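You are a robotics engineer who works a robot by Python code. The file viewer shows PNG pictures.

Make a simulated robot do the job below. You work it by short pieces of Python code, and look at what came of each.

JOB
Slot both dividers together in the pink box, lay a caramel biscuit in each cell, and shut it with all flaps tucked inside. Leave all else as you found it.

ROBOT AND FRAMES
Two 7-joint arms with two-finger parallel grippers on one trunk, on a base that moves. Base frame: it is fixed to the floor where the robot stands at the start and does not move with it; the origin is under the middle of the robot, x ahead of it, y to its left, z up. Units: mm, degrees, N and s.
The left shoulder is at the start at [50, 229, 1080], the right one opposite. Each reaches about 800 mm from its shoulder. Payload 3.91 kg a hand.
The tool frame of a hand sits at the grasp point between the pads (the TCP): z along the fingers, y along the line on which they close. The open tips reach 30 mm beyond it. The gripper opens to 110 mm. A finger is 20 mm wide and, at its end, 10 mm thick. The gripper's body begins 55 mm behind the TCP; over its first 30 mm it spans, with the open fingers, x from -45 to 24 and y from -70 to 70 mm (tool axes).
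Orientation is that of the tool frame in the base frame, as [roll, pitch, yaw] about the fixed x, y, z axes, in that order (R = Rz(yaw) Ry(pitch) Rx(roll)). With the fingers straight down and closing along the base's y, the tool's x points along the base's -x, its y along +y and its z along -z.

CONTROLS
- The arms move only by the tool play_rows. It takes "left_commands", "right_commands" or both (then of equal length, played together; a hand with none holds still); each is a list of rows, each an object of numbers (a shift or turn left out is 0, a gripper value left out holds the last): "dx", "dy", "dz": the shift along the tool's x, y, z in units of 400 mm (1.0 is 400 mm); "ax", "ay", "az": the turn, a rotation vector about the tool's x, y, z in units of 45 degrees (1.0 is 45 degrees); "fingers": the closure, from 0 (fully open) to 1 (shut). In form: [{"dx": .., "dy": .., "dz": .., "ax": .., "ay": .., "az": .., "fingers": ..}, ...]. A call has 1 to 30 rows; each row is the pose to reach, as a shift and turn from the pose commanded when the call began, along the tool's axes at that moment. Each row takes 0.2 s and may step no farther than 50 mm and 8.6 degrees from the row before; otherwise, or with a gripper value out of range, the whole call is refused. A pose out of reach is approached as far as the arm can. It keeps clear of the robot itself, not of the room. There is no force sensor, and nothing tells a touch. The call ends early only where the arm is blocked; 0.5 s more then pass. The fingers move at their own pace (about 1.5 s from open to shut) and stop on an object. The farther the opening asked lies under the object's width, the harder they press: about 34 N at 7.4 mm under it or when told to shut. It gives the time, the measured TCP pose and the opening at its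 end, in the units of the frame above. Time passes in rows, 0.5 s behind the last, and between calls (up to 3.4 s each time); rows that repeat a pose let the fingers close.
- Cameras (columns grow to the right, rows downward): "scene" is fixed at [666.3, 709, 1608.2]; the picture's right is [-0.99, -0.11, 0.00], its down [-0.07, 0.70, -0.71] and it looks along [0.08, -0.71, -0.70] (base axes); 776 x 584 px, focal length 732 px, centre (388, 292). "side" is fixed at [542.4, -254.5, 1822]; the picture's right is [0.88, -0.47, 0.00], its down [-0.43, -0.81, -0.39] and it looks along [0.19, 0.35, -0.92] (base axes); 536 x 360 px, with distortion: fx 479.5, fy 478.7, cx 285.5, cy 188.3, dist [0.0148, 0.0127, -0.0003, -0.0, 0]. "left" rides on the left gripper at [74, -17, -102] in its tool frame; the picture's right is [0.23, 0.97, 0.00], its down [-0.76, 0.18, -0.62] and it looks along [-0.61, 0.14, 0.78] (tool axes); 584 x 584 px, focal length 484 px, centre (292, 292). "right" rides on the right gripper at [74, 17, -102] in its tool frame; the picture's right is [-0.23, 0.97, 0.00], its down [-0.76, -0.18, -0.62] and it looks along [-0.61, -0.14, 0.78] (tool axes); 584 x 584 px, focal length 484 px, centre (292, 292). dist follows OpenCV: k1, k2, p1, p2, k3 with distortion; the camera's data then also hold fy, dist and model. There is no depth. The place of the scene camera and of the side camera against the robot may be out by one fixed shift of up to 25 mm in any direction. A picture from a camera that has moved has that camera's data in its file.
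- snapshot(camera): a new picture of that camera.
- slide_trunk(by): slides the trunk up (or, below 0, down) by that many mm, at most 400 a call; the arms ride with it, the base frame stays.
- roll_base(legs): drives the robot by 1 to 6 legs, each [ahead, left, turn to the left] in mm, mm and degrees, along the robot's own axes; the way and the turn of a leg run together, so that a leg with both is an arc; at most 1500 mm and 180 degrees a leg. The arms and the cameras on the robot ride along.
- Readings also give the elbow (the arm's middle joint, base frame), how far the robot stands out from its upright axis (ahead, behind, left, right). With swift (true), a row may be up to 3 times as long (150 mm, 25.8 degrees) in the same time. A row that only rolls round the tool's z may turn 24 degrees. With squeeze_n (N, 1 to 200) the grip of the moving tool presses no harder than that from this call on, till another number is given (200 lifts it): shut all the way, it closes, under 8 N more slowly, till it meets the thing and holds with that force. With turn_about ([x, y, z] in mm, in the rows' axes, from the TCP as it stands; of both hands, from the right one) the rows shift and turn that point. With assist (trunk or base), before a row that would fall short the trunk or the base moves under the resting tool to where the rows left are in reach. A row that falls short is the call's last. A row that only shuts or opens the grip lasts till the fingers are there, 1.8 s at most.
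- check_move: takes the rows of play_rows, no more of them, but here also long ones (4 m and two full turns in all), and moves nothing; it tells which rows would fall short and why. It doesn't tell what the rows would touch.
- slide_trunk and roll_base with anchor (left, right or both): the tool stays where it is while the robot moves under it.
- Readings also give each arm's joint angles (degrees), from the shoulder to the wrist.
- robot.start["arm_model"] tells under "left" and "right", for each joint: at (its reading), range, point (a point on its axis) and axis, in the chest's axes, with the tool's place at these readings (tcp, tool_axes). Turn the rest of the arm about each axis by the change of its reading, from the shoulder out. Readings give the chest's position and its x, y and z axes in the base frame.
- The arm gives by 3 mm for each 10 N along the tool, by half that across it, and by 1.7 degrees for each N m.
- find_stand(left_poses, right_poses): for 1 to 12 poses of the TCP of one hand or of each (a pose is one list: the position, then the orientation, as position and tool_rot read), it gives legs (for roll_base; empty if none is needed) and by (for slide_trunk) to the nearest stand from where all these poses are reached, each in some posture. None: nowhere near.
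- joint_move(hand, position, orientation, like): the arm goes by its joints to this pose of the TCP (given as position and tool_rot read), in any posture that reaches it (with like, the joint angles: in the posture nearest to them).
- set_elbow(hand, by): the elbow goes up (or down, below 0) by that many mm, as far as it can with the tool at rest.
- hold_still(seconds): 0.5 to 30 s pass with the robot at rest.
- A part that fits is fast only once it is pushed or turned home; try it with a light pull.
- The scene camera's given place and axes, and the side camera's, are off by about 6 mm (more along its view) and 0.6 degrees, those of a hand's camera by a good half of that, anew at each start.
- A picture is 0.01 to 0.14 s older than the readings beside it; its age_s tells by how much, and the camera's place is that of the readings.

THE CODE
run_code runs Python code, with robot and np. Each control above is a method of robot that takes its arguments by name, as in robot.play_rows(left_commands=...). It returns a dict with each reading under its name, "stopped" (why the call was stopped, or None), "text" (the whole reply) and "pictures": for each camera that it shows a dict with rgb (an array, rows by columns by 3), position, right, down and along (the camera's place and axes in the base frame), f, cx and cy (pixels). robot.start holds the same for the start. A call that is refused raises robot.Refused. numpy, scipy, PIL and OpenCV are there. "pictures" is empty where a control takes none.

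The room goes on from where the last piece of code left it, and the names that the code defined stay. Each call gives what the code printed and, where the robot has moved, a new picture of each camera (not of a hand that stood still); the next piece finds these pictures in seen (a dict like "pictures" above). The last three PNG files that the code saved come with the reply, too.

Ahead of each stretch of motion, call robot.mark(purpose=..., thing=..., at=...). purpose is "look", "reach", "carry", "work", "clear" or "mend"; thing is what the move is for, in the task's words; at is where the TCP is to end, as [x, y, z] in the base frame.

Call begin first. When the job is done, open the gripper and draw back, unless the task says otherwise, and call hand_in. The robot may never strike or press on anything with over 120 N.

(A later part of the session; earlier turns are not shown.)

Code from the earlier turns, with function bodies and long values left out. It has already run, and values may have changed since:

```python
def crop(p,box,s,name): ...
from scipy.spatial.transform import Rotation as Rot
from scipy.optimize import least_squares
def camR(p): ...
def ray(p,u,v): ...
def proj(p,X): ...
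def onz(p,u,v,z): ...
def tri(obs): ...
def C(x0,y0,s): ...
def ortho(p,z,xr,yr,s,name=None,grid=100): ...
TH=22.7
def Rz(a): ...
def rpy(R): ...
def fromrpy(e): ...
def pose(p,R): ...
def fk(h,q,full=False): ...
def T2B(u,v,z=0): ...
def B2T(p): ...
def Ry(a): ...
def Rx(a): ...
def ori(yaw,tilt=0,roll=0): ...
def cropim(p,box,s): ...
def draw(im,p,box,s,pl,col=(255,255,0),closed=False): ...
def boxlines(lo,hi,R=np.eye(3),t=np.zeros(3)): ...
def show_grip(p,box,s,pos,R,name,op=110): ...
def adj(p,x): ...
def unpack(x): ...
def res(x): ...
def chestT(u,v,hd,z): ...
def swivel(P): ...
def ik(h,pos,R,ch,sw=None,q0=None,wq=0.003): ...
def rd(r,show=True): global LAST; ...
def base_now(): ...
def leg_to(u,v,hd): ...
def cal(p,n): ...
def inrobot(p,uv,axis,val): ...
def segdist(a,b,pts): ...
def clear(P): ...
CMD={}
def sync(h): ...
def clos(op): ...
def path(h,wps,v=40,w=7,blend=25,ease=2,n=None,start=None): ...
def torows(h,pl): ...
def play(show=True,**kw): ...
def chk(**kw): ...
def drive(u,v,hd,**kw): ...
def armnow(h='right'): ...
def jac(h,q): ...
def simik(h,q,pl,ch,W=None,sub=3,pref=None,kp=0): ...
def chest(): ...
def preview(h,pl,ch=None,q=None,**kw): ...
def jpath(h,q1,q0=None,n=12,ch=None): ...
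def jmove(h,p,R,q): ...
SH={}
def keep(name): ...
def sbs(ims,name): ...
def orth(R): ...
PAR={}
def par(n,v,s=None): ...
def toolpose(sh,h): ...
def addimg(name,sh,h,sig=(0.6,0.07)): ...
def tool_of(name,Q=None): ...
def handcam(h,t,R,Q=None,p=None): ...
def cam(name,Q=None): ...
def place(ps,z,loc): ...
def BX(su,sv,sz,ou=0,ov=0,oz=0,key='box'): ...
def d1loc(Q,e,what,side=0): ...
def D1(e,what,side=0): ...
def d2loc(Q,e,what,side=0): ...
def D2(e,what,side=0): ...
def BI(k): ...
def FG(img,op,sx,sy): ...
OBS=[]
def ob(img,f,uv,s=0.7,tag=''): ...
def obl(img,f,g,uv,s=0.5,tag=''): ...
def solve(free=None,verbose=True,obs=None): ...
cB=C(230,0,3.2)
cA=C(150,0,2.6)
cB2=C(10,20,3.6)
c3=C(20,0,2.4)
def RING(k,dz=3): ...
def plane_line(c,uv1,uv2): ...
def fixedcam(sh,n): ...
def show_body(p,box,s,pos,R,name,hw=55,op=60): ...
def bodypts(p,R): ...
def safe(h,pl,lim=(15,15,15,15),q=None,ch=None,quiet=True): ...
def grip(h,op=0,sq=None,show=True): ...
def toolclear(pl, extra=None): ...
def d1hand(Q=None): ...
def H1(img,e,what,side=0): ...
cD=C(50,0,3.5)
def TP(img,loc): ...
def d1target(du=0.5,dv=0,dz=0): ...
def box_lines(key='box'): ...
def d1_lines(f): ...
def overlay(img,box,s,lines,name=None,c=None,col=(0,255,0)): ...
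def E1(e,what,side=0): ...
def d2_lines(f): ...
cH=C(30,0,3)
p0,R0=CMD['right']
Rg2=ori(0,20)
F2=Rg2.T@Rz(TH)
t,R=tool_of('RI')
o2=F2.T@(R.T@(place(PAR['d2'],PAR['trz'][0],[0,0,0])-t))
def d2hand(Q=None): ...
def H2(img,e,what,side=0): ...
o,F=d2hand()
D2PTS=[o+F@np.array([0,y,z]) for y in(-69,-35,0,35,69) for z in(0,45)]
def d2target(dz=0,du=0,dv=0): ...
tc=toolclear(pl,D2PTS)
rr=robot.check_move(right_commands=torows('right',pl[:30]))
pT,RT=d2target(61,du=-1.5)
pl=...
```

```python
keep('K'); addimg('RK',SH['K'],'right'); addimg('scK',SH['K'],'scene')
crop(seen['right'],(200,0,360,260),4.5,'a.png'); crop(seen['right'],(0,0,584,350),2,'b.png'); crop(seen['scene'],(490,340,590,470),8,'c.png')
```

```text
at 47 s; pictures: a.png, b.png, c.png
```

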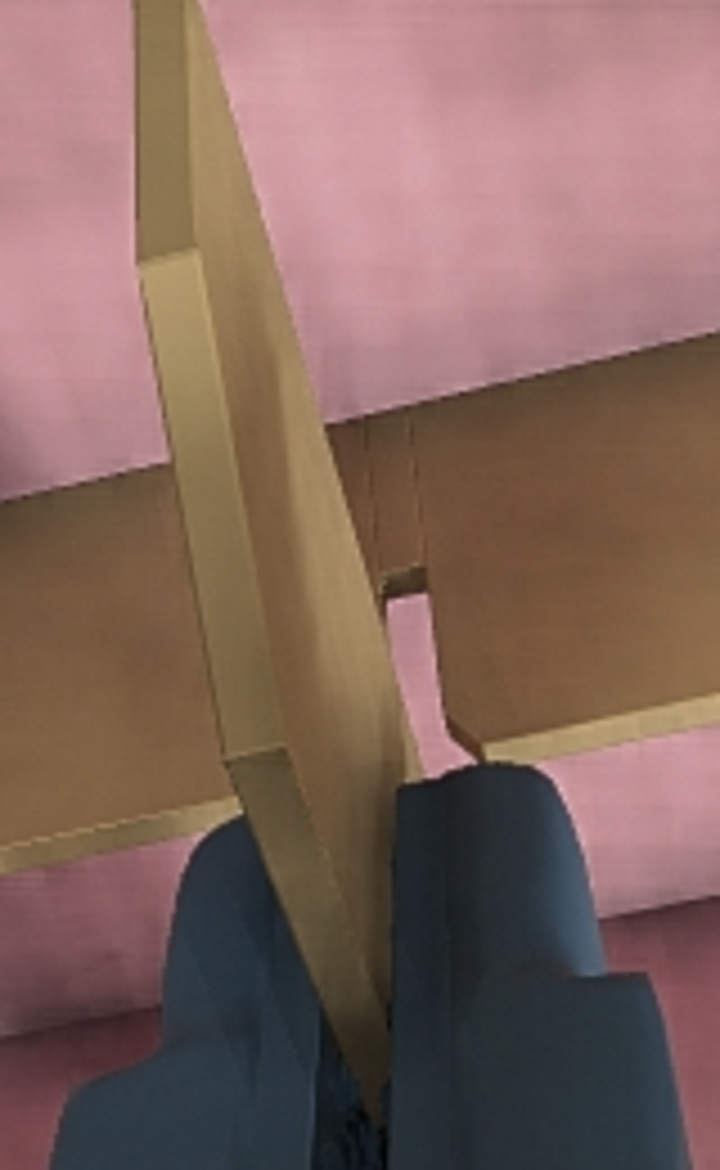

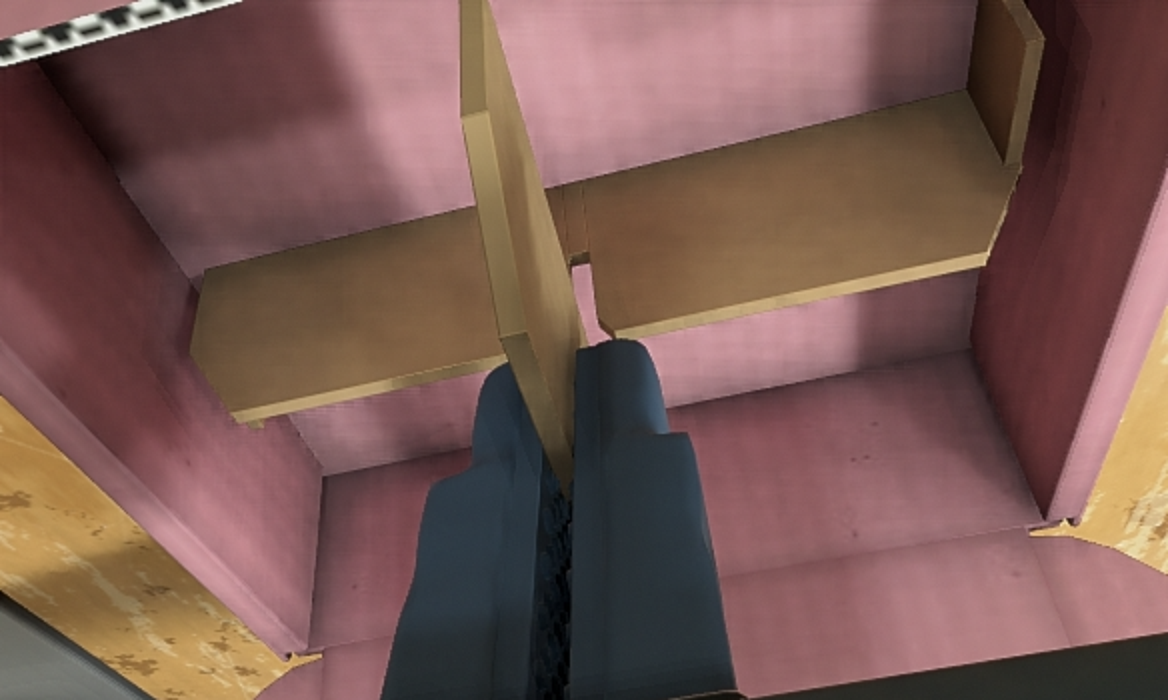

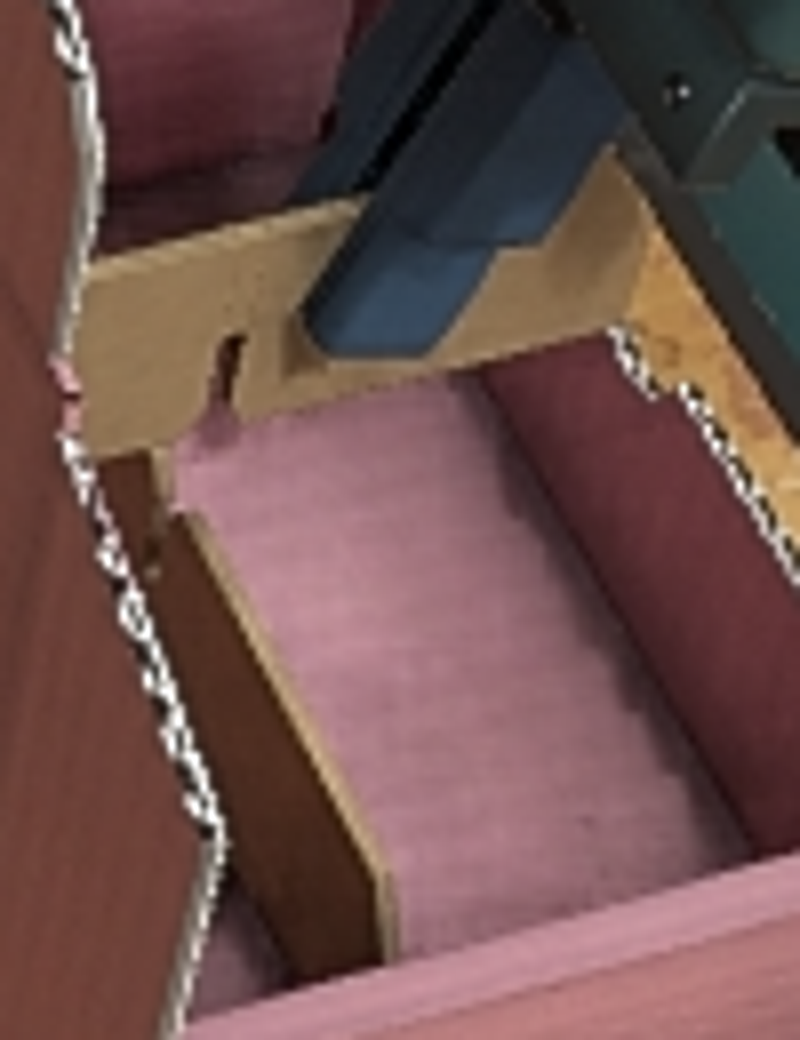

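```python
cK=C(200,0,4.5); cK2=C(0,0,2); cKs=C(490,340,8)
par('sh',[22.6,22.6],2)
def E1L(fn): return lambda Q: place(Q['e1'],Q['tz'][0]+3,fn(Q))
def H2L(img,fn):
    def f(Q):
        t,R=tool_of(img,Q); o,F=d2hand(Q); return t+R@(o+F@np.array(fn(Q),float))
    return f
n0=len(OBS)
ob('RK',E1L(lambda Q:[0,Q['d1dim'][2]/2,Q['sh'][0]]),cK(403,571),.4);ob('RK',E1L(lambda Q:[0,Q['d1dim'][2]/2,0]),cK(387.5,411),.4)
for uv in[(482,746),(720,692),(0,852),(235,797)]: obl('RK',E1(1,'cham',1),E1(-1,'cham',1),cK(*uv))
ob('RK',E1(-1,'endbot',1),cK2(205,269));ob('RK',E1(-1,'endtop',1),cK2(190,354),1);ob('RK',E1(-1,'cham',1),cK2(232,414));ob('RK',E1(1,'cham',1),cK2(986,254))
ob('RK',E1L(lambda Q:[Q['d1dim'][0]/2-Q['d1dim'][2],Q['d1dim'][2]/2,0]),cK2(967,90))
ob('RK',BX(1,-1,1),cK2(323,477));ob('RK',BX(1,1,1),cK2(970,349));obl('RK',BX(1,-1,1),BX(-1,-1,1),cK2(120,180));obl('RK',BX(1,-1,1),BX(-1,-1,1),cK2(190,277))
obl('RK',BX(1,1,2),BX(-1,1,2),cK2(1168,165),1.5);ob('RK',BX(1,1,2),cK2(1047,519),1.5)
# sides of divider two: local +x points to the robot's left here
ob('RK',H2('RK',1,'endtop'),cK(168,258),.6);ob('RK',H2('RK',1,'cham'),cK(257,754),.6)
for uv in[(326,425),(424,782),(200,0)]: obl('RK',H2L('RK',lambda Q:[Q['d1dim'][2]/2,50,0]),H2L('RK',lambda Q:[Q['d1dim'][2]/2,-50,0]),cK(*uv),.4)
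ob('scK',H2L('RK',lambda Q:[Q['d1dim'][2]/2,0,Q['sh'][1]]),cKs(234,338),.4);ob('scK',H2L('RK',lambda Q:[Q['d1dim'][2]/2,0,0]),cKs(207,430),.5);ob('scK',H2('RK',1,'cham'),cKs(607,148),.6);ob('scK',H2('RK',1,'endtop'),cKs(655,217),.6)
for uv in[(100,458),(610,322)]: obl('scK',H2L('RK',lambda Q:[Q['d1dim'][2]/2,50,0]),H2L('RK',lambda Q:[Q['d1dim'][2]/2,-50,0]),cKs(*uv),.4)
ob('scK',E1(1,'cham'),cKs(383,868),.5);obl('scK',E1(1,'cham'),E1(-1,'cham'),cKs(197,517),.4)
solve()
t,R=tool_of('RK'); o,F=d2hand(); print('d2 slot now',B2T(t+R@o),'axes',np.degrees(Rot.from_matrix(Rz(-TH-PAR['e1'][2])@R@F).as_rotvec()),'true-cmd',Rz(-TH)@(t-CMD['right'][0]),np.degrees(Rot.from_matrix(R@CMD['right'][1].T).as_rotvec()))
```

```text
cost 135.4
shift [-2.52 -0.88  2.  ] +- [4.19 4.16 4.12]
c_scene [ 0.39 -0.97 -3.88  0.09  0.59 -0.19] +- [4.05 4.09 4.11 0.14 0.09 0.09]
c_side [-0.83  0.82  4.32  0.14  0.12 -0.24] +- [4.23 4.27 4.19 0.27 0.25 0.14]
m_left [ 0.48 -4.23 -1.8   0.26  0.11  0.05] +- [1.34 1.52 2.   0.29 0.23 0.23]
m_right [-7.04 -0.76  3.43  0.14 -0.02 -0.2 ] +- [0.53 0.29 0.66 0.07 0.1  0.11]
box [113.45 228.8    0.33] +- [0.36 0.37 0.13]
tz [840.16] +- [0.69]
bdim [148.14 180.36  60.28   8.83] +- [0.47 0.53 0.54 0.46]
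d1 [ 493.77 -277.36    0.87] +- [0.43 0.44 0.2 ]
trz [844.02] +- [0.74]
d1dim [167.04  45.71   2.76  24.69  25.65  11.89] +- [0.46 0.25 0.1  0.23 0.51 0.19]
d2 [ 513.92 -167.5     0.25] +- [0.36 0.38 0.15]
d2dim [138.19  45.42  26.08  12.42] +- [0.58 0.54 0.61 0.28]
b1 [ 575.01 -144.28] +- [0.51 0.51]
b2 [ 433.54 -177.58] +- [0.42 0.47]
b3 [ 343.31 -177.34] +- [0.6  0.72]
b4 [397.39 -79.92] +- [0.52 0.51]
bis [29.49 29.64] +- [0.14 0.65]
fing [ 9.48  0.77 29.86] +- [0.22 0.22 0.58]
h1 [  6.82 -46.65  -0.7    0.09  -0.03] +- [0.52 0.76 0.28 0.18 0.15]
e1 [113.87 227.57  90.68] +- [0.36 0.36 0.17]
h2 [ 29.06 -50.8   -0.16  -0.06  -0.08] +- [0.42 0.62 0.33 0.21 0.17]
sh [22.44 22.12] +- [0.3  0.82]
  resid 25 RB  [ 54.44 240.28] [1.55 0.5 ]
  resid 46 RB  [ 85.   160.56] [-1.85]
  resid 59 R3  [175. 145.] [-0.37 -2.13]
  resid 63 R3  [461.67  78.75] [-0.09 -2.38]
  resid 64 R3  [434.58  65.83] [-1.8]
  resid 65 R3  [421.67 147.5 ] [1.45]
  resid 66 R3  [200.   0.] [-2.59]
  resid 83 sc  [604.   473.43] [-2.66  1.6 ]
  resid 123 RG  [326.5 157. ] [0.26 2.52]
  resid 146 RH  [86.67 98.  ] [2.02]
  resid 147 RH  [ 65. 164.] [1.71]
  resid 166 RK  [161.5 238.5] [ 2.08 -1.21]
  resid 169 RK  [ 95.  138.5] [1.34]
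  resid 171 RK  [523.5 259.5] [-2.25  3.31]
d2 slot now [110.85 227.56 902.17] axes [-0.04  0.11 -0.05] true-cmd [-1.17 -0.44 -0.32] [-0.14  0.06 -0.11]
at 47 s; pictures: none, as the robot has not moved
```

```python
robot.mark(purpose='work',thing='second divider',at=[float(x) for x in T2B(85,228,893)])
p0,R0=CMD['right']; d=Rz(TH)@np.array([2.9,0,0])
pl=path('right',[(p0+d+[0,0,-6],None),(p0+d+[0,0,-24],None),(p0+d+[0,0,-52],None),(p0+d+[0,0,-59.7],None)],v=[5,7,11,6])
if safe('right',pl): r=play(right=pl); armnow()
```

```text
min clear [208.  76. 283. 308.] max err 0.0 q end [ -48.  136.   21.  132. -105.   61.  -31.] sw 44
t 49.6 stopped None
left T [-383.18  484.83 1071.5 ] rot [-180.0, 0.1, -87.1] op 109.9 q [82.2, 46.3, -58.6, 107.3, 92.5, -116.1, 60.1] elb [-645.  418. 1129.]
right T [ 84.25 229.14 893.8 ] rot [180.0, 19.8, -156.7] op 2.3 q [-47.9, 136.4, 20.8, 132.2, -104.3, 60.3, -31.6] elb [ 168.   77. 1287.]
base T [-320.33    8.26] 70.3 chest [-322.6     8.77 1148.6 ] out [474.0, 295.0, 513.0, 510.0]
right meas-cmd [-1.72  1.35  0.15] [-0.08  0.18 -0.22]
shoulder [ -90.  -22. 1149.] wrist [  21.  228. 1073.] swivel 44 d 284 clear bottle,lid,bag,wall [215.  78. 284. 347.]
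at 50 s; pictures: scene, right, side
```

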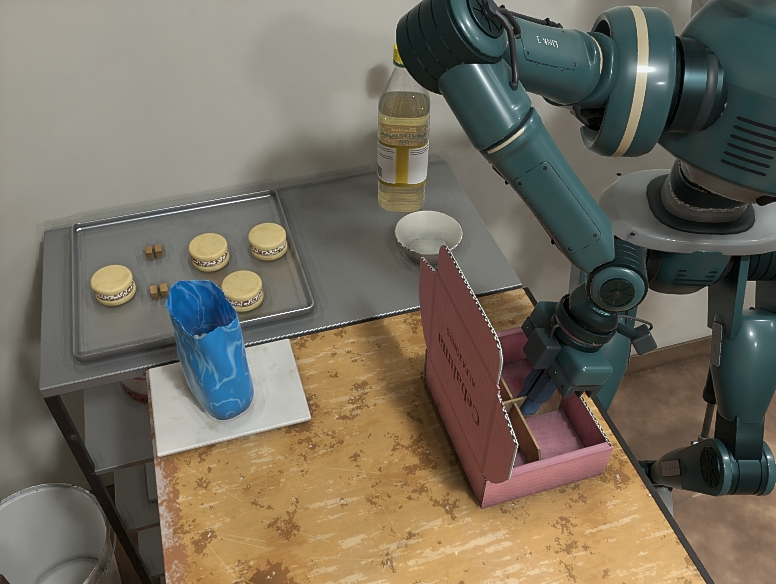

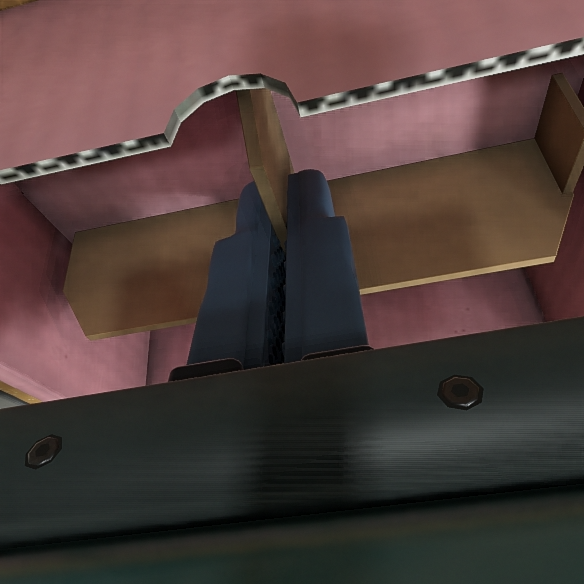

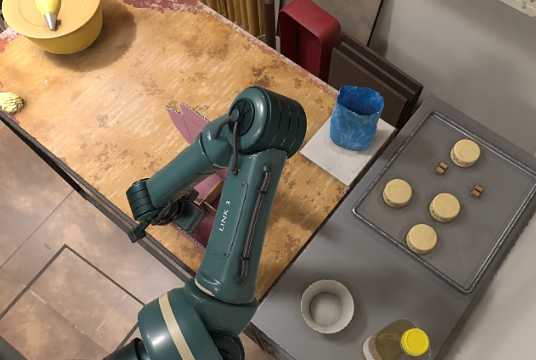

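```python
keep('L'); addimg('RL',SH['L'],'right'); addimg('scL',SH['L'],'scene')
LN=d1_lines(E1)+d2_lines(lambda e,w,s:H2('RL',e,w,s))
sbs([overlay('scL',(490,370,560,470),8,LN),cropim(seen['scene'],(490,370,560,470),8)],'a.png')
overlay('RL',(0,0,584,400),2,LN+box_lines(),'b.png');
t,R=tool_of('RL'); o,F=d2hand(); print('d2 slot now',B2T(t+R@o))
```

```text
d2 slot now [113.13 228.96 843.13]
at 50 s; pictures: a.png, b.png
```

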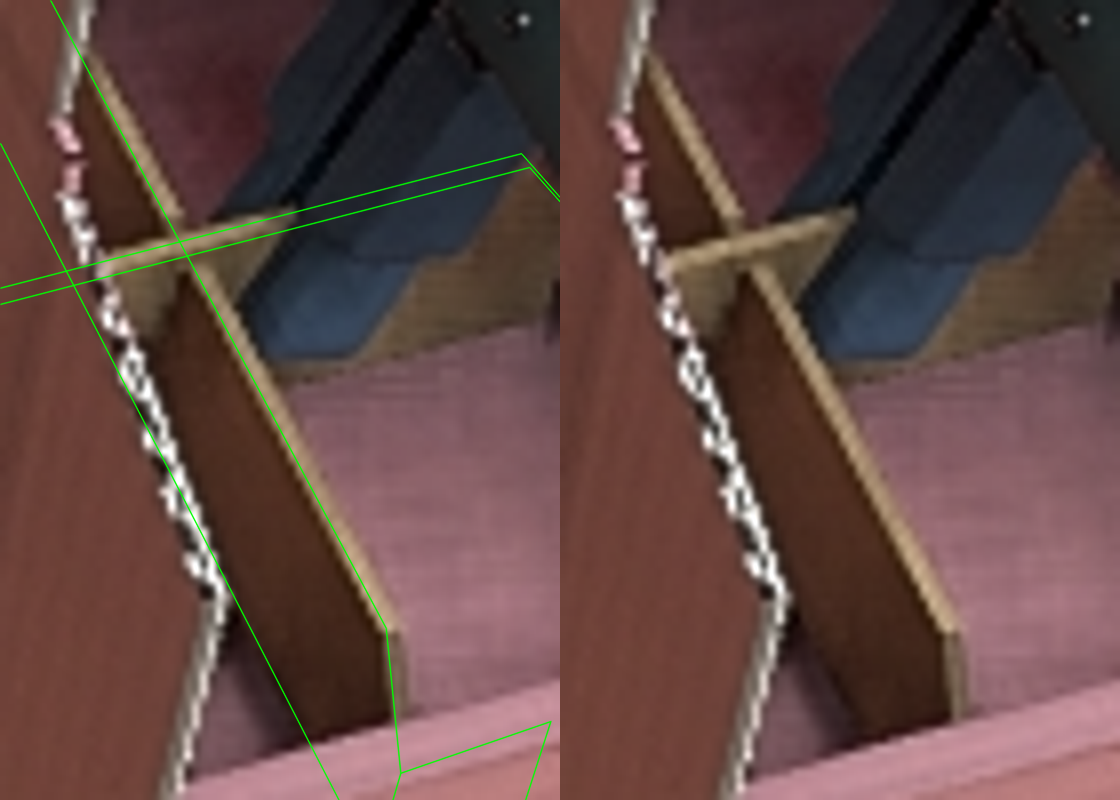

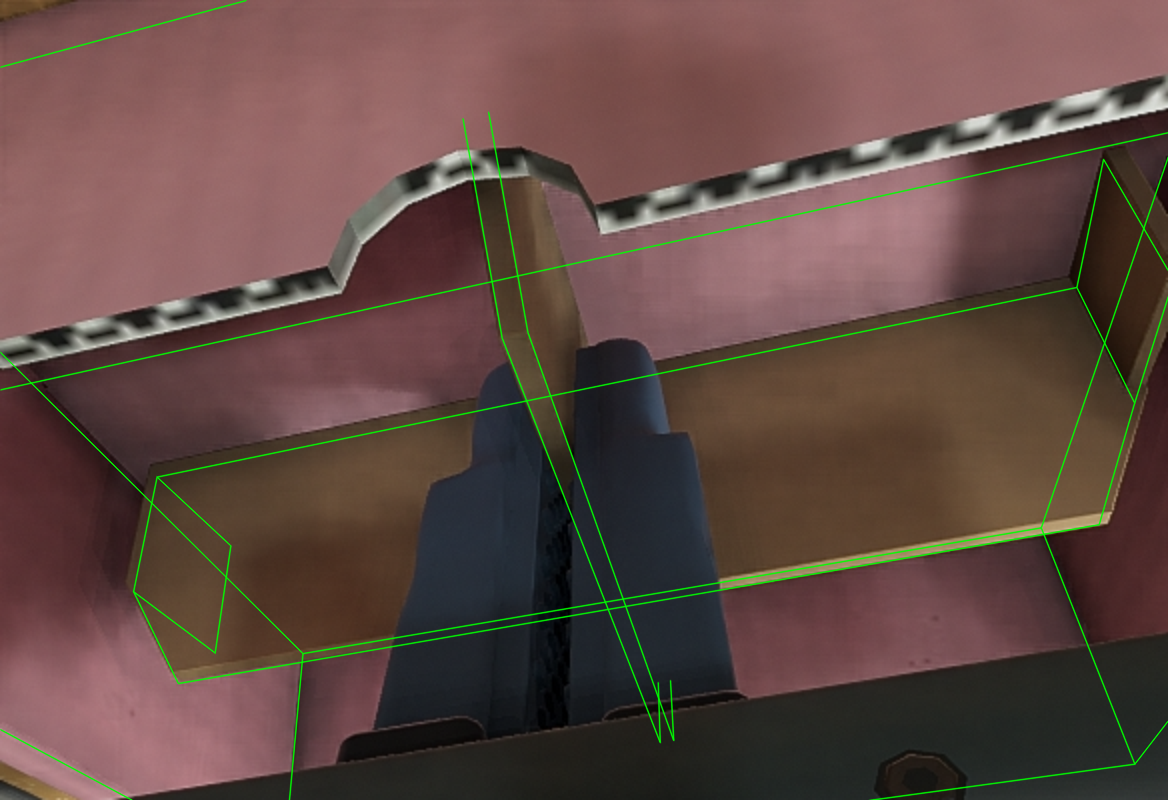

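```python
robot.mark(purpose='clear',thing='second divider',at=[float(x) for x in T2B(75,228,1010)])
r=grip('right',22,show=False)
p0,R0=CMD['right']
pl=path('right',[(p0+Rz(TH)@[-6,0,45],None),(T2B(75,228,1010),ori(0,10),64)],v=[25,32])
if safe('right',pl): r=play(right=pl); armnow()
keep_later=True
c0=handcam('right',np.zeros(3),np.eye(3))
def fingertri(obs,sy):
    o=[]
    for op,uv in obs:
        c=dict(c0); c['position']=c0['position']-[0,sy*op/2,0]; o.append((c,*uv))
    return tri(o)
print('tip inner',fingertri([(30,cB(340,527)),(60,c3(889,367)),(110,(482,133)),(2.6,cD(835,613))],1))
print('step outer',fingertri([(30,cB(560,657)),(60,c3(1082,460)),(2.6,cD(1033,758))],1))
print('step inner',fingertri([(30,cB(496,657)),(60,c3(1026,460)),(2.6,cD(997,756))],1))
```

```text
min clear [188.  79. 286. 252.] max err 0.0 q end [-24. 126.  24. 132. -76.  71. -55.] sw 32
t 52.2 stopped None
left T [-383.05  484.88 1071.4 ] rot [-180.0, 0.1, -87.1] op 109.9 q [82.2, 46.3, -58.6, 107.3, 92.5, -116.1, 60.1] elb [-645.  418. 1129.]
right T [  73.77  228.97 1008.9 ] rot [180.0, 10.2, -157.1] op 63.8 q [-26.9, 123.4, 28.1, 131.7, -77.8, 74.5, -53.8] elb [ 179.  -17. 1302.]
base T [-320.33    8.26] 70.3 chest [-322.47    8.83 1148.7 ] out [474.0, 295.0, 513.0, 556.0]
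right meas-cmd [-1.23  0.97 -1.1 ] [ 0.08 -0.18  0.2 ]
shoulder [ -90.  -22. 1149.] wrist [  41.  228. 1198.] swivel 28 d 286 clear bottle,lid,bag,wall [184. 122. 296. 250.]
tip inner (array([ 9.23,  0.78, 30.54]), array([0.03, 0.22, 0.17, 0.15]))
step outer (array([ 9.18, 14.62,  1.33]), array([0.16, 0.09, 0.08]))
step inner (array([ 4.05, 11.64, 11.93]), array([0.46, 0.33, 0.34]))
at 52 s; pictures: scene, right, side
```

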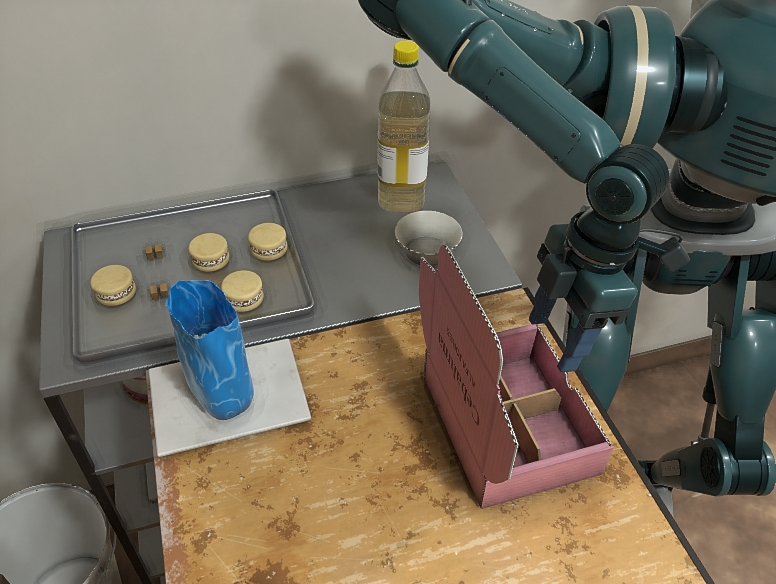

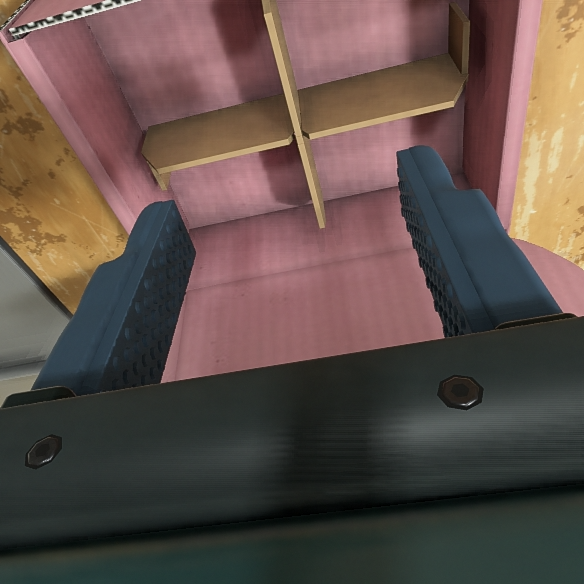

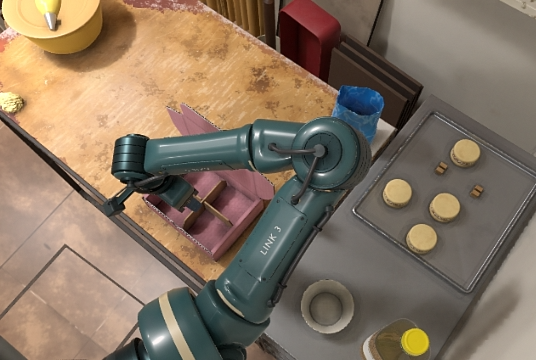

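```python
keep('M'); addimg('RM',SH['M'],'right')
par('x1',[113.8,228.3,90.6],[2,2,1]); par('x2',[113.3,228.5,0.6],[2,2,2])
def X1(e,what,side=0,k='x1'): return lambda Q: place(Q[k],Q['tz'][0]+3,d1loc(Q,e,what,side))
def X2(e,what,side=0,k='x2'): return lambda Q: place(Q[k]+[0,0,90],Q['tz'][0]+3,d2loc(Q,e,what,side))   # e=+1 toward the robot
overlay('RM',(0,0,584,300),2,box_lines()+d1_lines(X1)+d2_lines(X2),'a.png'); crop(seen['right'],(120,0,480,250),3.2,'b.png')
```

```text
at 52 s; pictures: a.png, b.png
```

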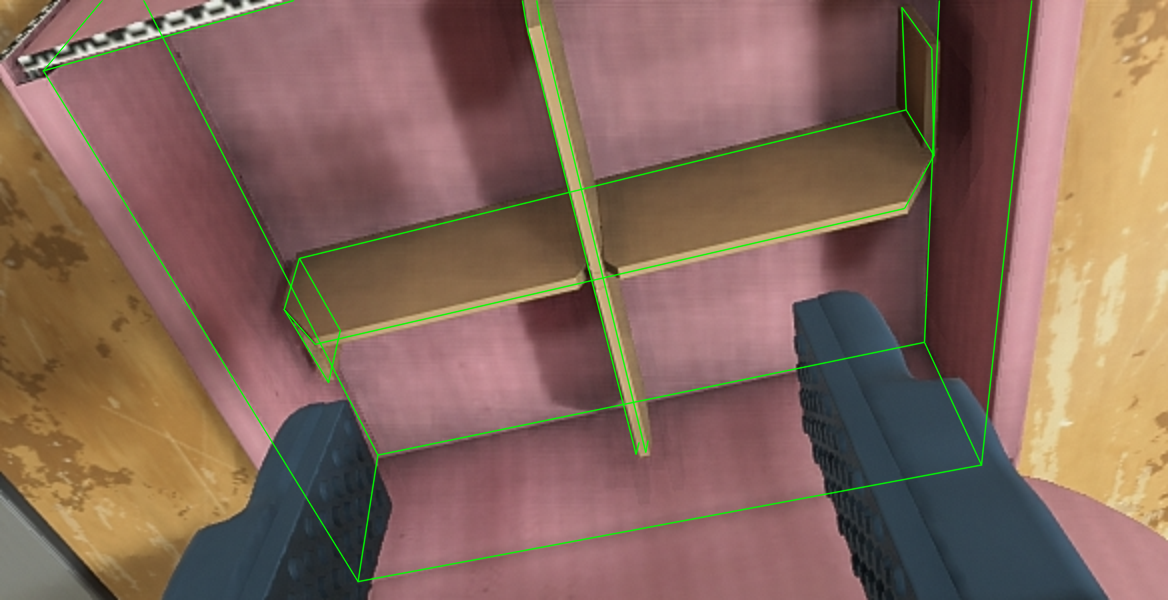

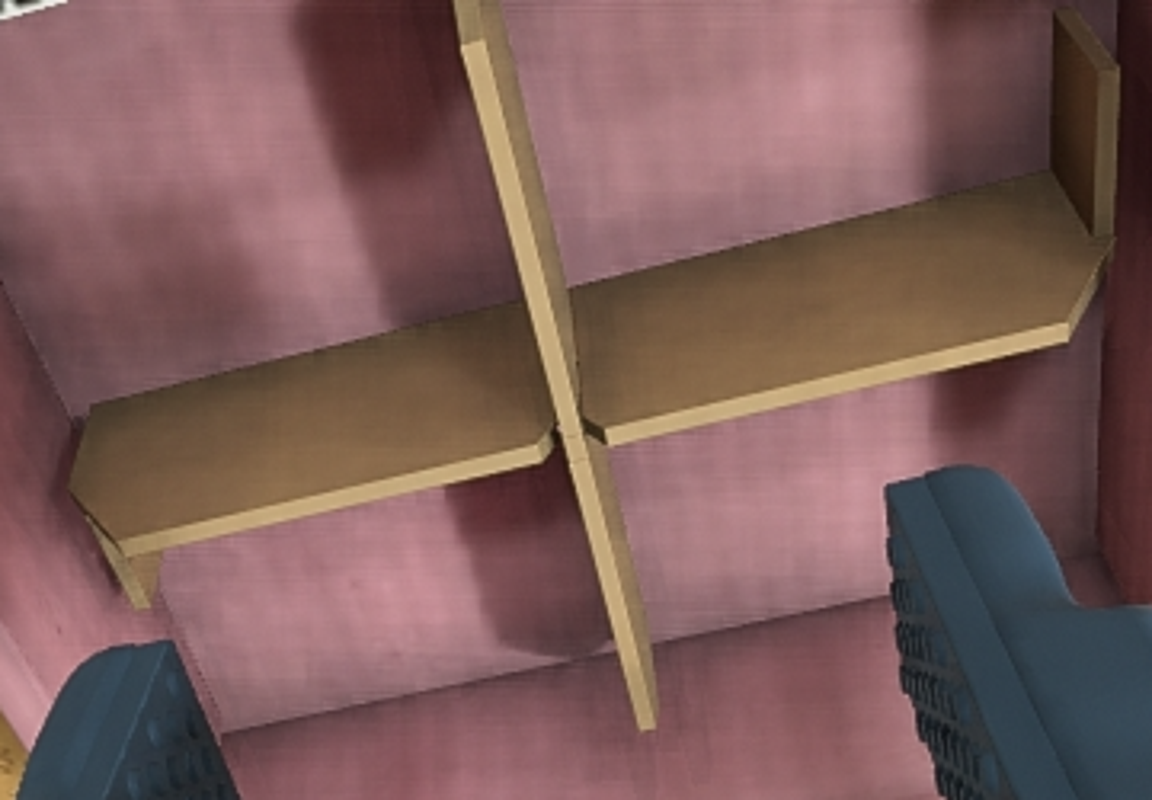

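```python
cM=C(120,0,3.2); cM2=C(0,0,2)
ob('RM',X2(1,'cham'),cM(473,42),.5);ob('RM',X2(-1,'cham'),cM(647,728),.5);ob('RM',X2(0,'slot'),cM(573,446),.5)
ob('RM',X1(-1,'cham'),cM(122,549),.5);ob('RM',X1(1,'cham'),cM(1067,332),.5);ob('RM',X1(-1,'endbot',1),cM(90,405),.5);ob('RM',X1(1,'tipT'),cM(1109,68),.7);ob('RM',X1(-1,'tipT'),cM(143,606),.7);ob('RM',X1(0,'slot'),cM(574,444),.7)
obl('RM',BX(1,-1,1),BX(-1,-1,1),cM(0,280));obl('RM',BX(1,-1,1),BX(-1,-1,1),cM(70,418));obl('RM',BX(1,1,1),BX(-1,1,1),cM(1099,500));obl('RM',BX(1,1,1),BX(1,-1,1),cM(225,733));obl('RM',BX(1,1,1),BX(1,-1,1),cM(888,596))
obl('RM',BX(1,1,2),BX(-1,1,2),cM2(1044,0),1);obl('RM',BX(1,1,2),BX(-1,1,2),cM2(997,400),1);obl('RM',BX(1,-1,2),BX(-1,-1,2),cM2(46,80),1);obl('RM',BX(1,-1,2),BX(-1,-1,2),cM2(268,438),1)
solve(['x1','x2','pose_RM','box','bdim','pose_RK','pose_RG','pose_R3','pose_RE'])
def bgrasp(B,top,yaw,tilt,g=12,inset=5.5):
    R=ori(yaw,tilt); t=np.radians(tilt); f=-inset-30*np.sin(t)+10*np.cos(t)
    return T2B(B[0],B[1],top-g+30*np.cos(t)+10*np.sin(t))+Rz(TH+yaw)@[f,0,0],R
TOP=PAR['trz'][0]+PAR['bis'][1]
pB,RB=bgrasp(PAR['b1'],TOP,-10,25,12.5); print(B2T(pB))
robot.mark(purpose='reach',thing='caramel biscuit',at=[float(x) for x in pB])
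pl=path('right',[(T2B(85,225,1160),ori(0,12),76),(T2B(300,140,1165),ori(-3,18)),(T2B(470,-60,1100),ori(-8,23)),(pB+[0,0,45]+Rz(TH)@[-8,0,0],RB)],v=[44,45,45,40])
ok=safe('right',pl); tc=toolclear(pl); print(tc.min(0))
rr=robot.check_move(right_commands=torows('right',pl)); print(rr['text'])
if ok and tc[:,:3].min()>15 and 'every row is in reach' in rr['text']: r=play(right=pl); armnow()
```

```text
cost 146.7
x1 [112.27 227.59  90.68] +- [0.37 0.28 0.15]
x2 [113.   227.88   0.86] +- [0.37 0.3  0.19]
box [113.5  228.85   0.32] +- [0.2  0.16 0.08]
bdim [148.18 180.09  61.37   8.77] +- [0.3  0.28 0.42 0.44]
  resid 25 RB  [ 54.44 240.28] [1.55 0.5 ]
  resid 46 RB  [ 85.   160.56] [-1.85]
  resid 59 R3  [175. 145.] [-0.29 -2.26]
  resid 60 R3  [359.17 209.58] [-1.65  0.24]
  resid 63 R3  [461.67  78.75] [ 0.1  -2.24]
  resid 64 R3  [434.58  65.83] [-1.49]
  resid 65 R3  [421.67 147.5 ] [1.26]
  resid 66 R3  [200.   0.] [-2.53]
  resid 73 L0  [126.79 222.86] [2.58]
  resid 80 sc  [536. 328.] [ 2.25 -0.09]
  resid 81 sc  [606.29 442.86] [ 0.49 -2.42]
  resid 83 sc  [604.   473.43] [-2.75  1.51]
  resid 123 RG  [326.5 157. ] [0.21 2.42]
  resid 146 RH  [86.67 98.  ] [2.02]
  resid 147 RH  [ 65. 164.] [1.71]
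  resid 166 RK  [161.5 238.5] [ 2.39 -1.18]
  resid 171 RK  [523.5 259.5] [-1.79  5.28]
  resid 196 RM  [463.44 156.25] [-1.27]
  resid 201 RM  [23. 40.] [-2.63]
[ 566.04 -142.69  892.57]
min clear [ 22. 127. 134.  59.] max err 0.0 q end [  65.  102.  -89.   44.  -80.   55. -155.] sw 23
[ 38.99  57.31 260.73 910.38]
every row is in reach
t 57.0 stopped None
left T [-383.11  485.01 1071.4 ] rot [-180.0, 0.1, -87.1] op 109.9 q [82.1, 46.3, -58.6, 107.4, 92.4, -116.0, 60.1] elb [-645.  417. 1128.]
right T [ 557.49 -140.96  936.5 ] rot [179.7, 24.9, -167.3] op 75.8 q [55.6, 101.7, -84.4, 44.1, -74.6, 52.7, -155.8] elb [ 187. -160. 1176.]
base T [-320.33    8.26] 70.3 chest [-322.91    9.34 1149.  ] out [474.0, 295.0, 513.0, 907.0]
right meas-cmd [-0.55  1.74 -1.07] [0.24 0.16 0.13]
shoulder [ -91.  -22. 1149.] wrist [ 479. -128. 1110.] swivel 29 d 580 clear bottle,lid,bag,wall [ 44. 212. 133. 109.]
at 57 s; pictures: scene, right, side
```

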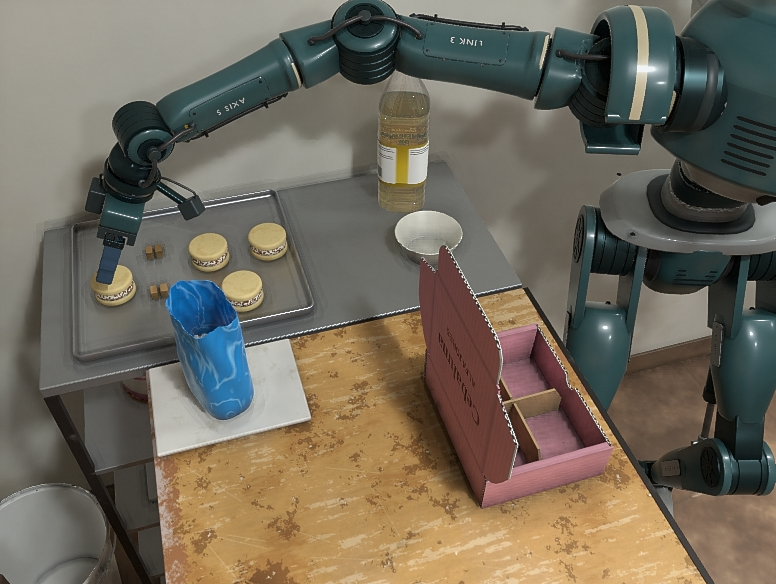

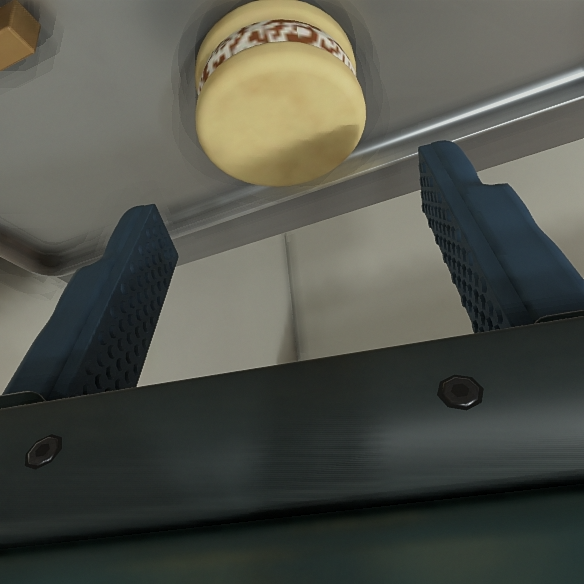

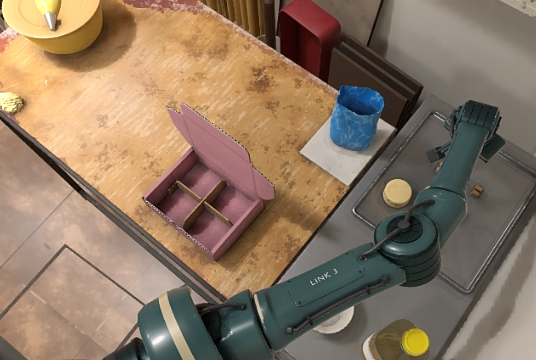

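```python
keep('N'); addimg('RN',SH['N'],'right')
def bis_lines(c3d,r=None):
    r=r or PAR['bis'][0]; a=np.linspace(0,2*np.pi,73); H=PAR['bis'][1]
    return [c3d+np.stack([rr*np.cos(a),rr*np.sin(a),0*a+z],1) for rr,z in[(r,3),(r,H-3),(r-3,H)]]
im=overlay('RN',(170,0,390,200),3,bis_lines(T2B(*PAR['b1'],PAR['trz'][0])))
sbs([im,cropim(seen['right'],(170,0,390,200),3)],'a.png')
im=overlay('RI',(0,190,190,370),3.4,bis_lines(T2B(*PAR['b2'],PAR['trz'][0])))
sbs([im,cropim(SH['J']['pics']['right'],(0,190,190,370),3.4)],'b.png')
```

```text
at 57 s; pictures: a.png, b.png
```

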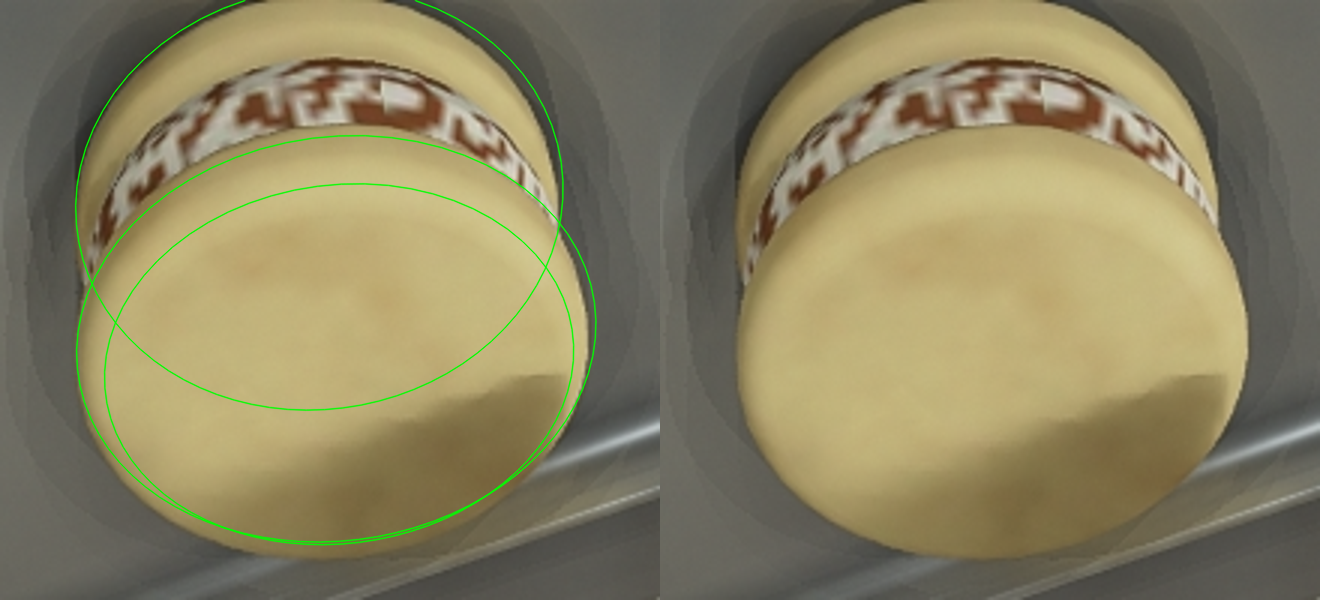

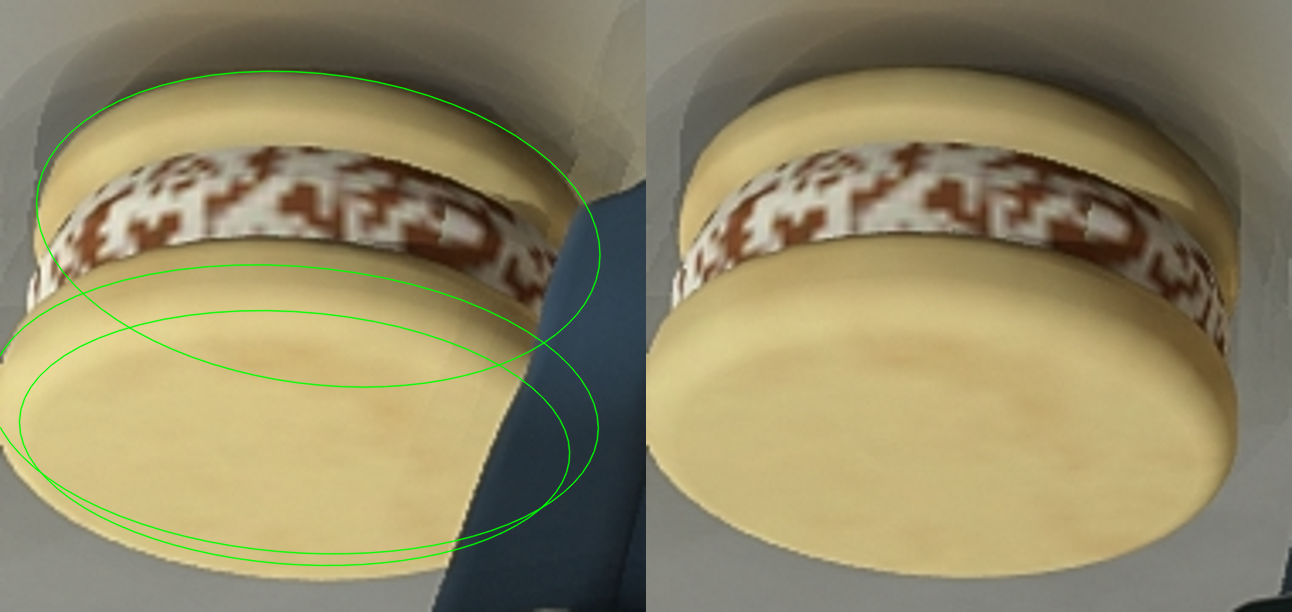

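```python
aa=np.linspace(0,2*np.pi,720,endpoint=False); CIR=np.stack([np.cos(aa),np.sin(aa),0*aa],1)
def torusres(c,uv,C3,Rr,re,Rm=np.eye(3)):
    o,d=ray(c,*uv); X=C3+(Rr-re)*CIR@Rm.T; return np.linalg.norm(np.cross(X-o,d),axis=1).min()-re
cN=C(170,0,3); cJ=C(0,190,3.4)
BO=[('RN','b1',1,cN(*uv)) for uv in[(78,350),(120,470),(220,540),(330,560),(470,520),(560,440),(588,340)]]+[('RN','b1',0,cN(*uv)) for uv in[(150,70),(77,220),(500,70),(556,180),(260,3)]]
BO+=[('RJ','b2',1,cJ(u-646,v)) for u,v in[(970,578),(1150,540),(1237,420),(760,533)]]+[('RJ','b2',0,cJ(u-646,v)) for u,v in[(920,66),(1100,112),(760,110),(682,205),(1237,240)]]
BO+=[('RH','b2',1,cH(*uv)) for uv in[(463,315),(606,449),(742,320),(510,412),(700,412)]]+[('RH','b2',0,cH(*uv)) for uv in[(600,131),(510,166),(690,166)]]
BO+=[('RH','b3',1,cH(*uv)) for uv in[(56,395),(235,538),(346,435),(105,492)]]+[('RH','b3',0,cH(*uv)) for uv in[(185,239),(290,278),(105,267)]]
BO+=[('RH','b4',1,cH(*uv)) for uv in[(125,0),(240,43),(343,0)]]+[('RA','b4',1,uv) for uv in[(217,249),(254,284),(291,249)]]
BO+=[('RB','b1',1,cB2(*uv)) for uv in[(55,280),(220,86),(120,440),(270,506),(100,145)]]+[('RB','b1',0,cB2(*uv)) for uv in[(504,345),(470,440)]]
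BO+=[('RA','b2',1,cA(*uv)) for uv in[(395,372),(505,486),(614,372),(428,452),(583,450)]]
def fb(x):
    Rr,re,H=x[:3]; bs=dict(zip(['b1','b2','b3','b4'],x[3:11].reshape(4,2))); Q=dict(PAR); Q['pose_RN']=np.r_[x[11:14],0,0,0];Q['pose_RJ']=np.r_[x[14:17],0,0,0]
    cs={n:cam(n,Q) for n in{b[0] for b in BO}}
    return np.array([torusres(cs[n],uv,T2B(*bs[k],PAR['trz'][0]+(H-re if top else re)),Rr,re)/0.3 for n,k,top,uv in BO]+[(re-5)/1.5]+list(x[11:17]/0.6))
s=least_squares(fb,np.r_[29,5,33,PAR['b1'],PAR['b2'],PAR['b3'],PAR['b4'],np.zeros(6)]); print(s.x,s.cost)
BR,BE,BH=s.x[:3]; BP=dict(zip(['b1','b2','b3','b4'],s.x[3:11].reshape(4,2))); offN=s.x[11:14]
```

```text
[  28.97    5.35   32.45  574.88 -144.83  433.59 -177.37  343.55 -176.97  397.8   -79.95   -0.11   -0.26   -0.1     0.14    1.12   -0.26] 27.98567799890723
at 57 s; pictures: none, as the robot has not moved
```

```python
TOP=PAR['trz'][0]+BH
pB,RB=bgrasp(BP['b1'],TOP,-10,25,14)
t,R=tool_of('RN'); off=t+offN-CMD['right'][0]; print('true-cmd',Rz(-TH)@off)
pl=path('right',[(pB-0.7*off+[0,0,14],RB,72),(pB-0.7*off,RB,70)],v=[20,10])
if safe('right',pl):
    r=play(right=pl); r=grip('right',0,6); armnow()
```

```text
true-cmd [-1.24  0.97 -0.76]
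min clear [ 46. 187. 116. 112.] max err 0.0 q end [  56.   95.  -95.   35.  -63.   47. -162.] sw 38
t 58.2 stopped None
left T [-383.01  484.97 1071.4 ] rot [-180.0, 0.1, -87.1] op 109.9 q [82.1, 46.3, -58.6, 107.4, 92.4, -116.1, 60.1] elb [-645.  417. 1128.]
right T [ 566.16 -143.28  893.5 ] rot [179.7, 24.9, -167.3] op 69.5 q [55.2, 95.0, -94.4, 35.0, -62.7, 47.4, -161.8] elb [ 200. -135. 1151.]
base T [-320.33    8.26] 70.3 chest [-322.91    9.34 1148.9 ] out [474.0, 295.0, 513.0, 916.0]
right meas-cmd [-0.61  0.65 -0.91] [0.24 0.16 0.13]
t 59.4 stopped None
left T [-383.11  485.01 1071.4 ] rot [-180.0, 0.1, -87.1] op 109.9 q [82.1, 46.3, -58.6, 107.4, 92.4, -116.1, 60.1] elb [-645.  417. 1128.]
right T [ 566.16 -143.28  893.6 ] rot [179.7, 24.9, -167.3] op 57.6 q [55.2, 95.0, -94.4, 35.0, -62.7, 47.4, -161.8] elb [ 200. -135. 1151.]
base T [-320.33    8.26] 70.3 chest [-323.      9.37 1148.9 ] out [474.0, 295.0, 513.0, 915.0]
right meas-cmd [-0.61  0.65 -0.81] [0.24 0.16 0.13]
shoulder [ -91.  -21. 1149.] wrist [ 487. -130. 1067.] swivel 39 d 594 clear bottle,lid,bag,wall [ 62. 188. 116. 135.]
at 59 s; pictures: scene, right, side
```

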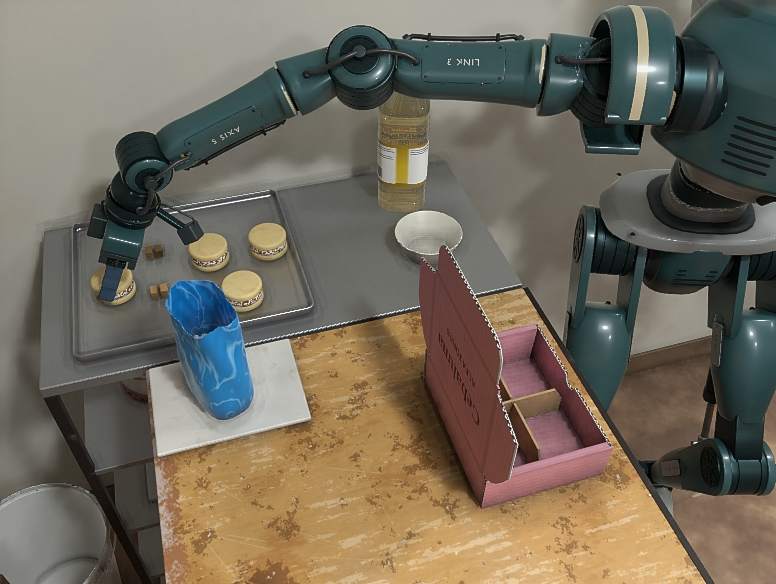

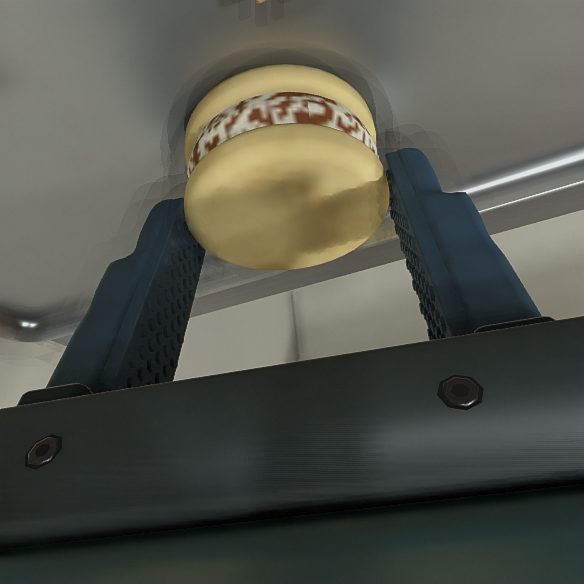

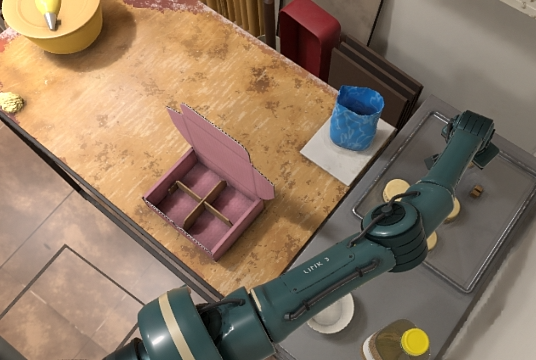

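```python
keep('O')
def cell(su,sv):
    x2=PAR['x2']; x1=PAR['x1']; b=PAR['box']; W,L=PAR['bdim'][:2]
    u=(x1[0]+1.4+b[0]+W/2)/2+1 if su>0 else x1[0]-1.4-BR-4.5
    vd=x2[1]+np.tan(np.radians(x2[2]))*(u-x2[0])+sv*1.4; vw=b[1]+np.tan(np.radians(b[2]))*(u-b[0])+sv*L/2
    return np.array([u-sv*0.45,((vd+sv*40.7)+(vw-sv*45.7))/2])
print([cell(a,b) for a in(1,-1) for b in(1,-1)])
FLOOR=PAR['tz'][0]+3
pC,RC=bgrasp(cell(1,1),FLOOR+BH+2,0.6,25,14)
robot.mark(purpose='carry',thing='caramel biscuit',at=[float(x) for x in pC])
p0,R0=CMD['right']
pl=path('right',[(p0+[0,0,25],None),(T2B(535,-125,1000),None)],v=[15,32])
if safe('right',pl): r=play(right=pl); armnow()
```

```text
[array([151.18, 271.98]), array([152.08, 185.54]), array([ 76.95, 271.22]), array([ 77.85, 184.77])]
min clear [ 37. 189. 118.  83.] max err 0.0 q end [  53.  110.  -72.   57.  -84.   60. -148.] sw 21
t 61.3 stopped None
left T [-382.92  484.94 1071.4 ] rot [-180.0, 0.1, -87.1] op 109.9 q [82.1, 46.3, -58.7, 107.4, 92.4, -116.0, 60.1] elb [-645.  417. 1128.]
right T [ 532.37 -124.05  999.9 ] rot [179.7, 24.9, -167.4] op 57.6 q [54.3, 110.2, -72.6, 58.0, -84.4, 61.0, -147.1] elb [ 166. -185. 1206.]
base T [-320.33    8.26] 70.3 chest [-322.91    9.34 1149.1 ] out [474.0, 295.0, 513.0, 878.0]
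right meas-cmd [-2.63  0.95 -0.1 ] [0.24 0.16 0.03]
shoulder [ -91.  -22. 1149.] wrist [ 455. -111. 1173.] swivel 20 d 553 clear bottle,lid,bag,wall [ 35. 237. 158.  80.]
at 61 s; pictures: scene, right, side
```

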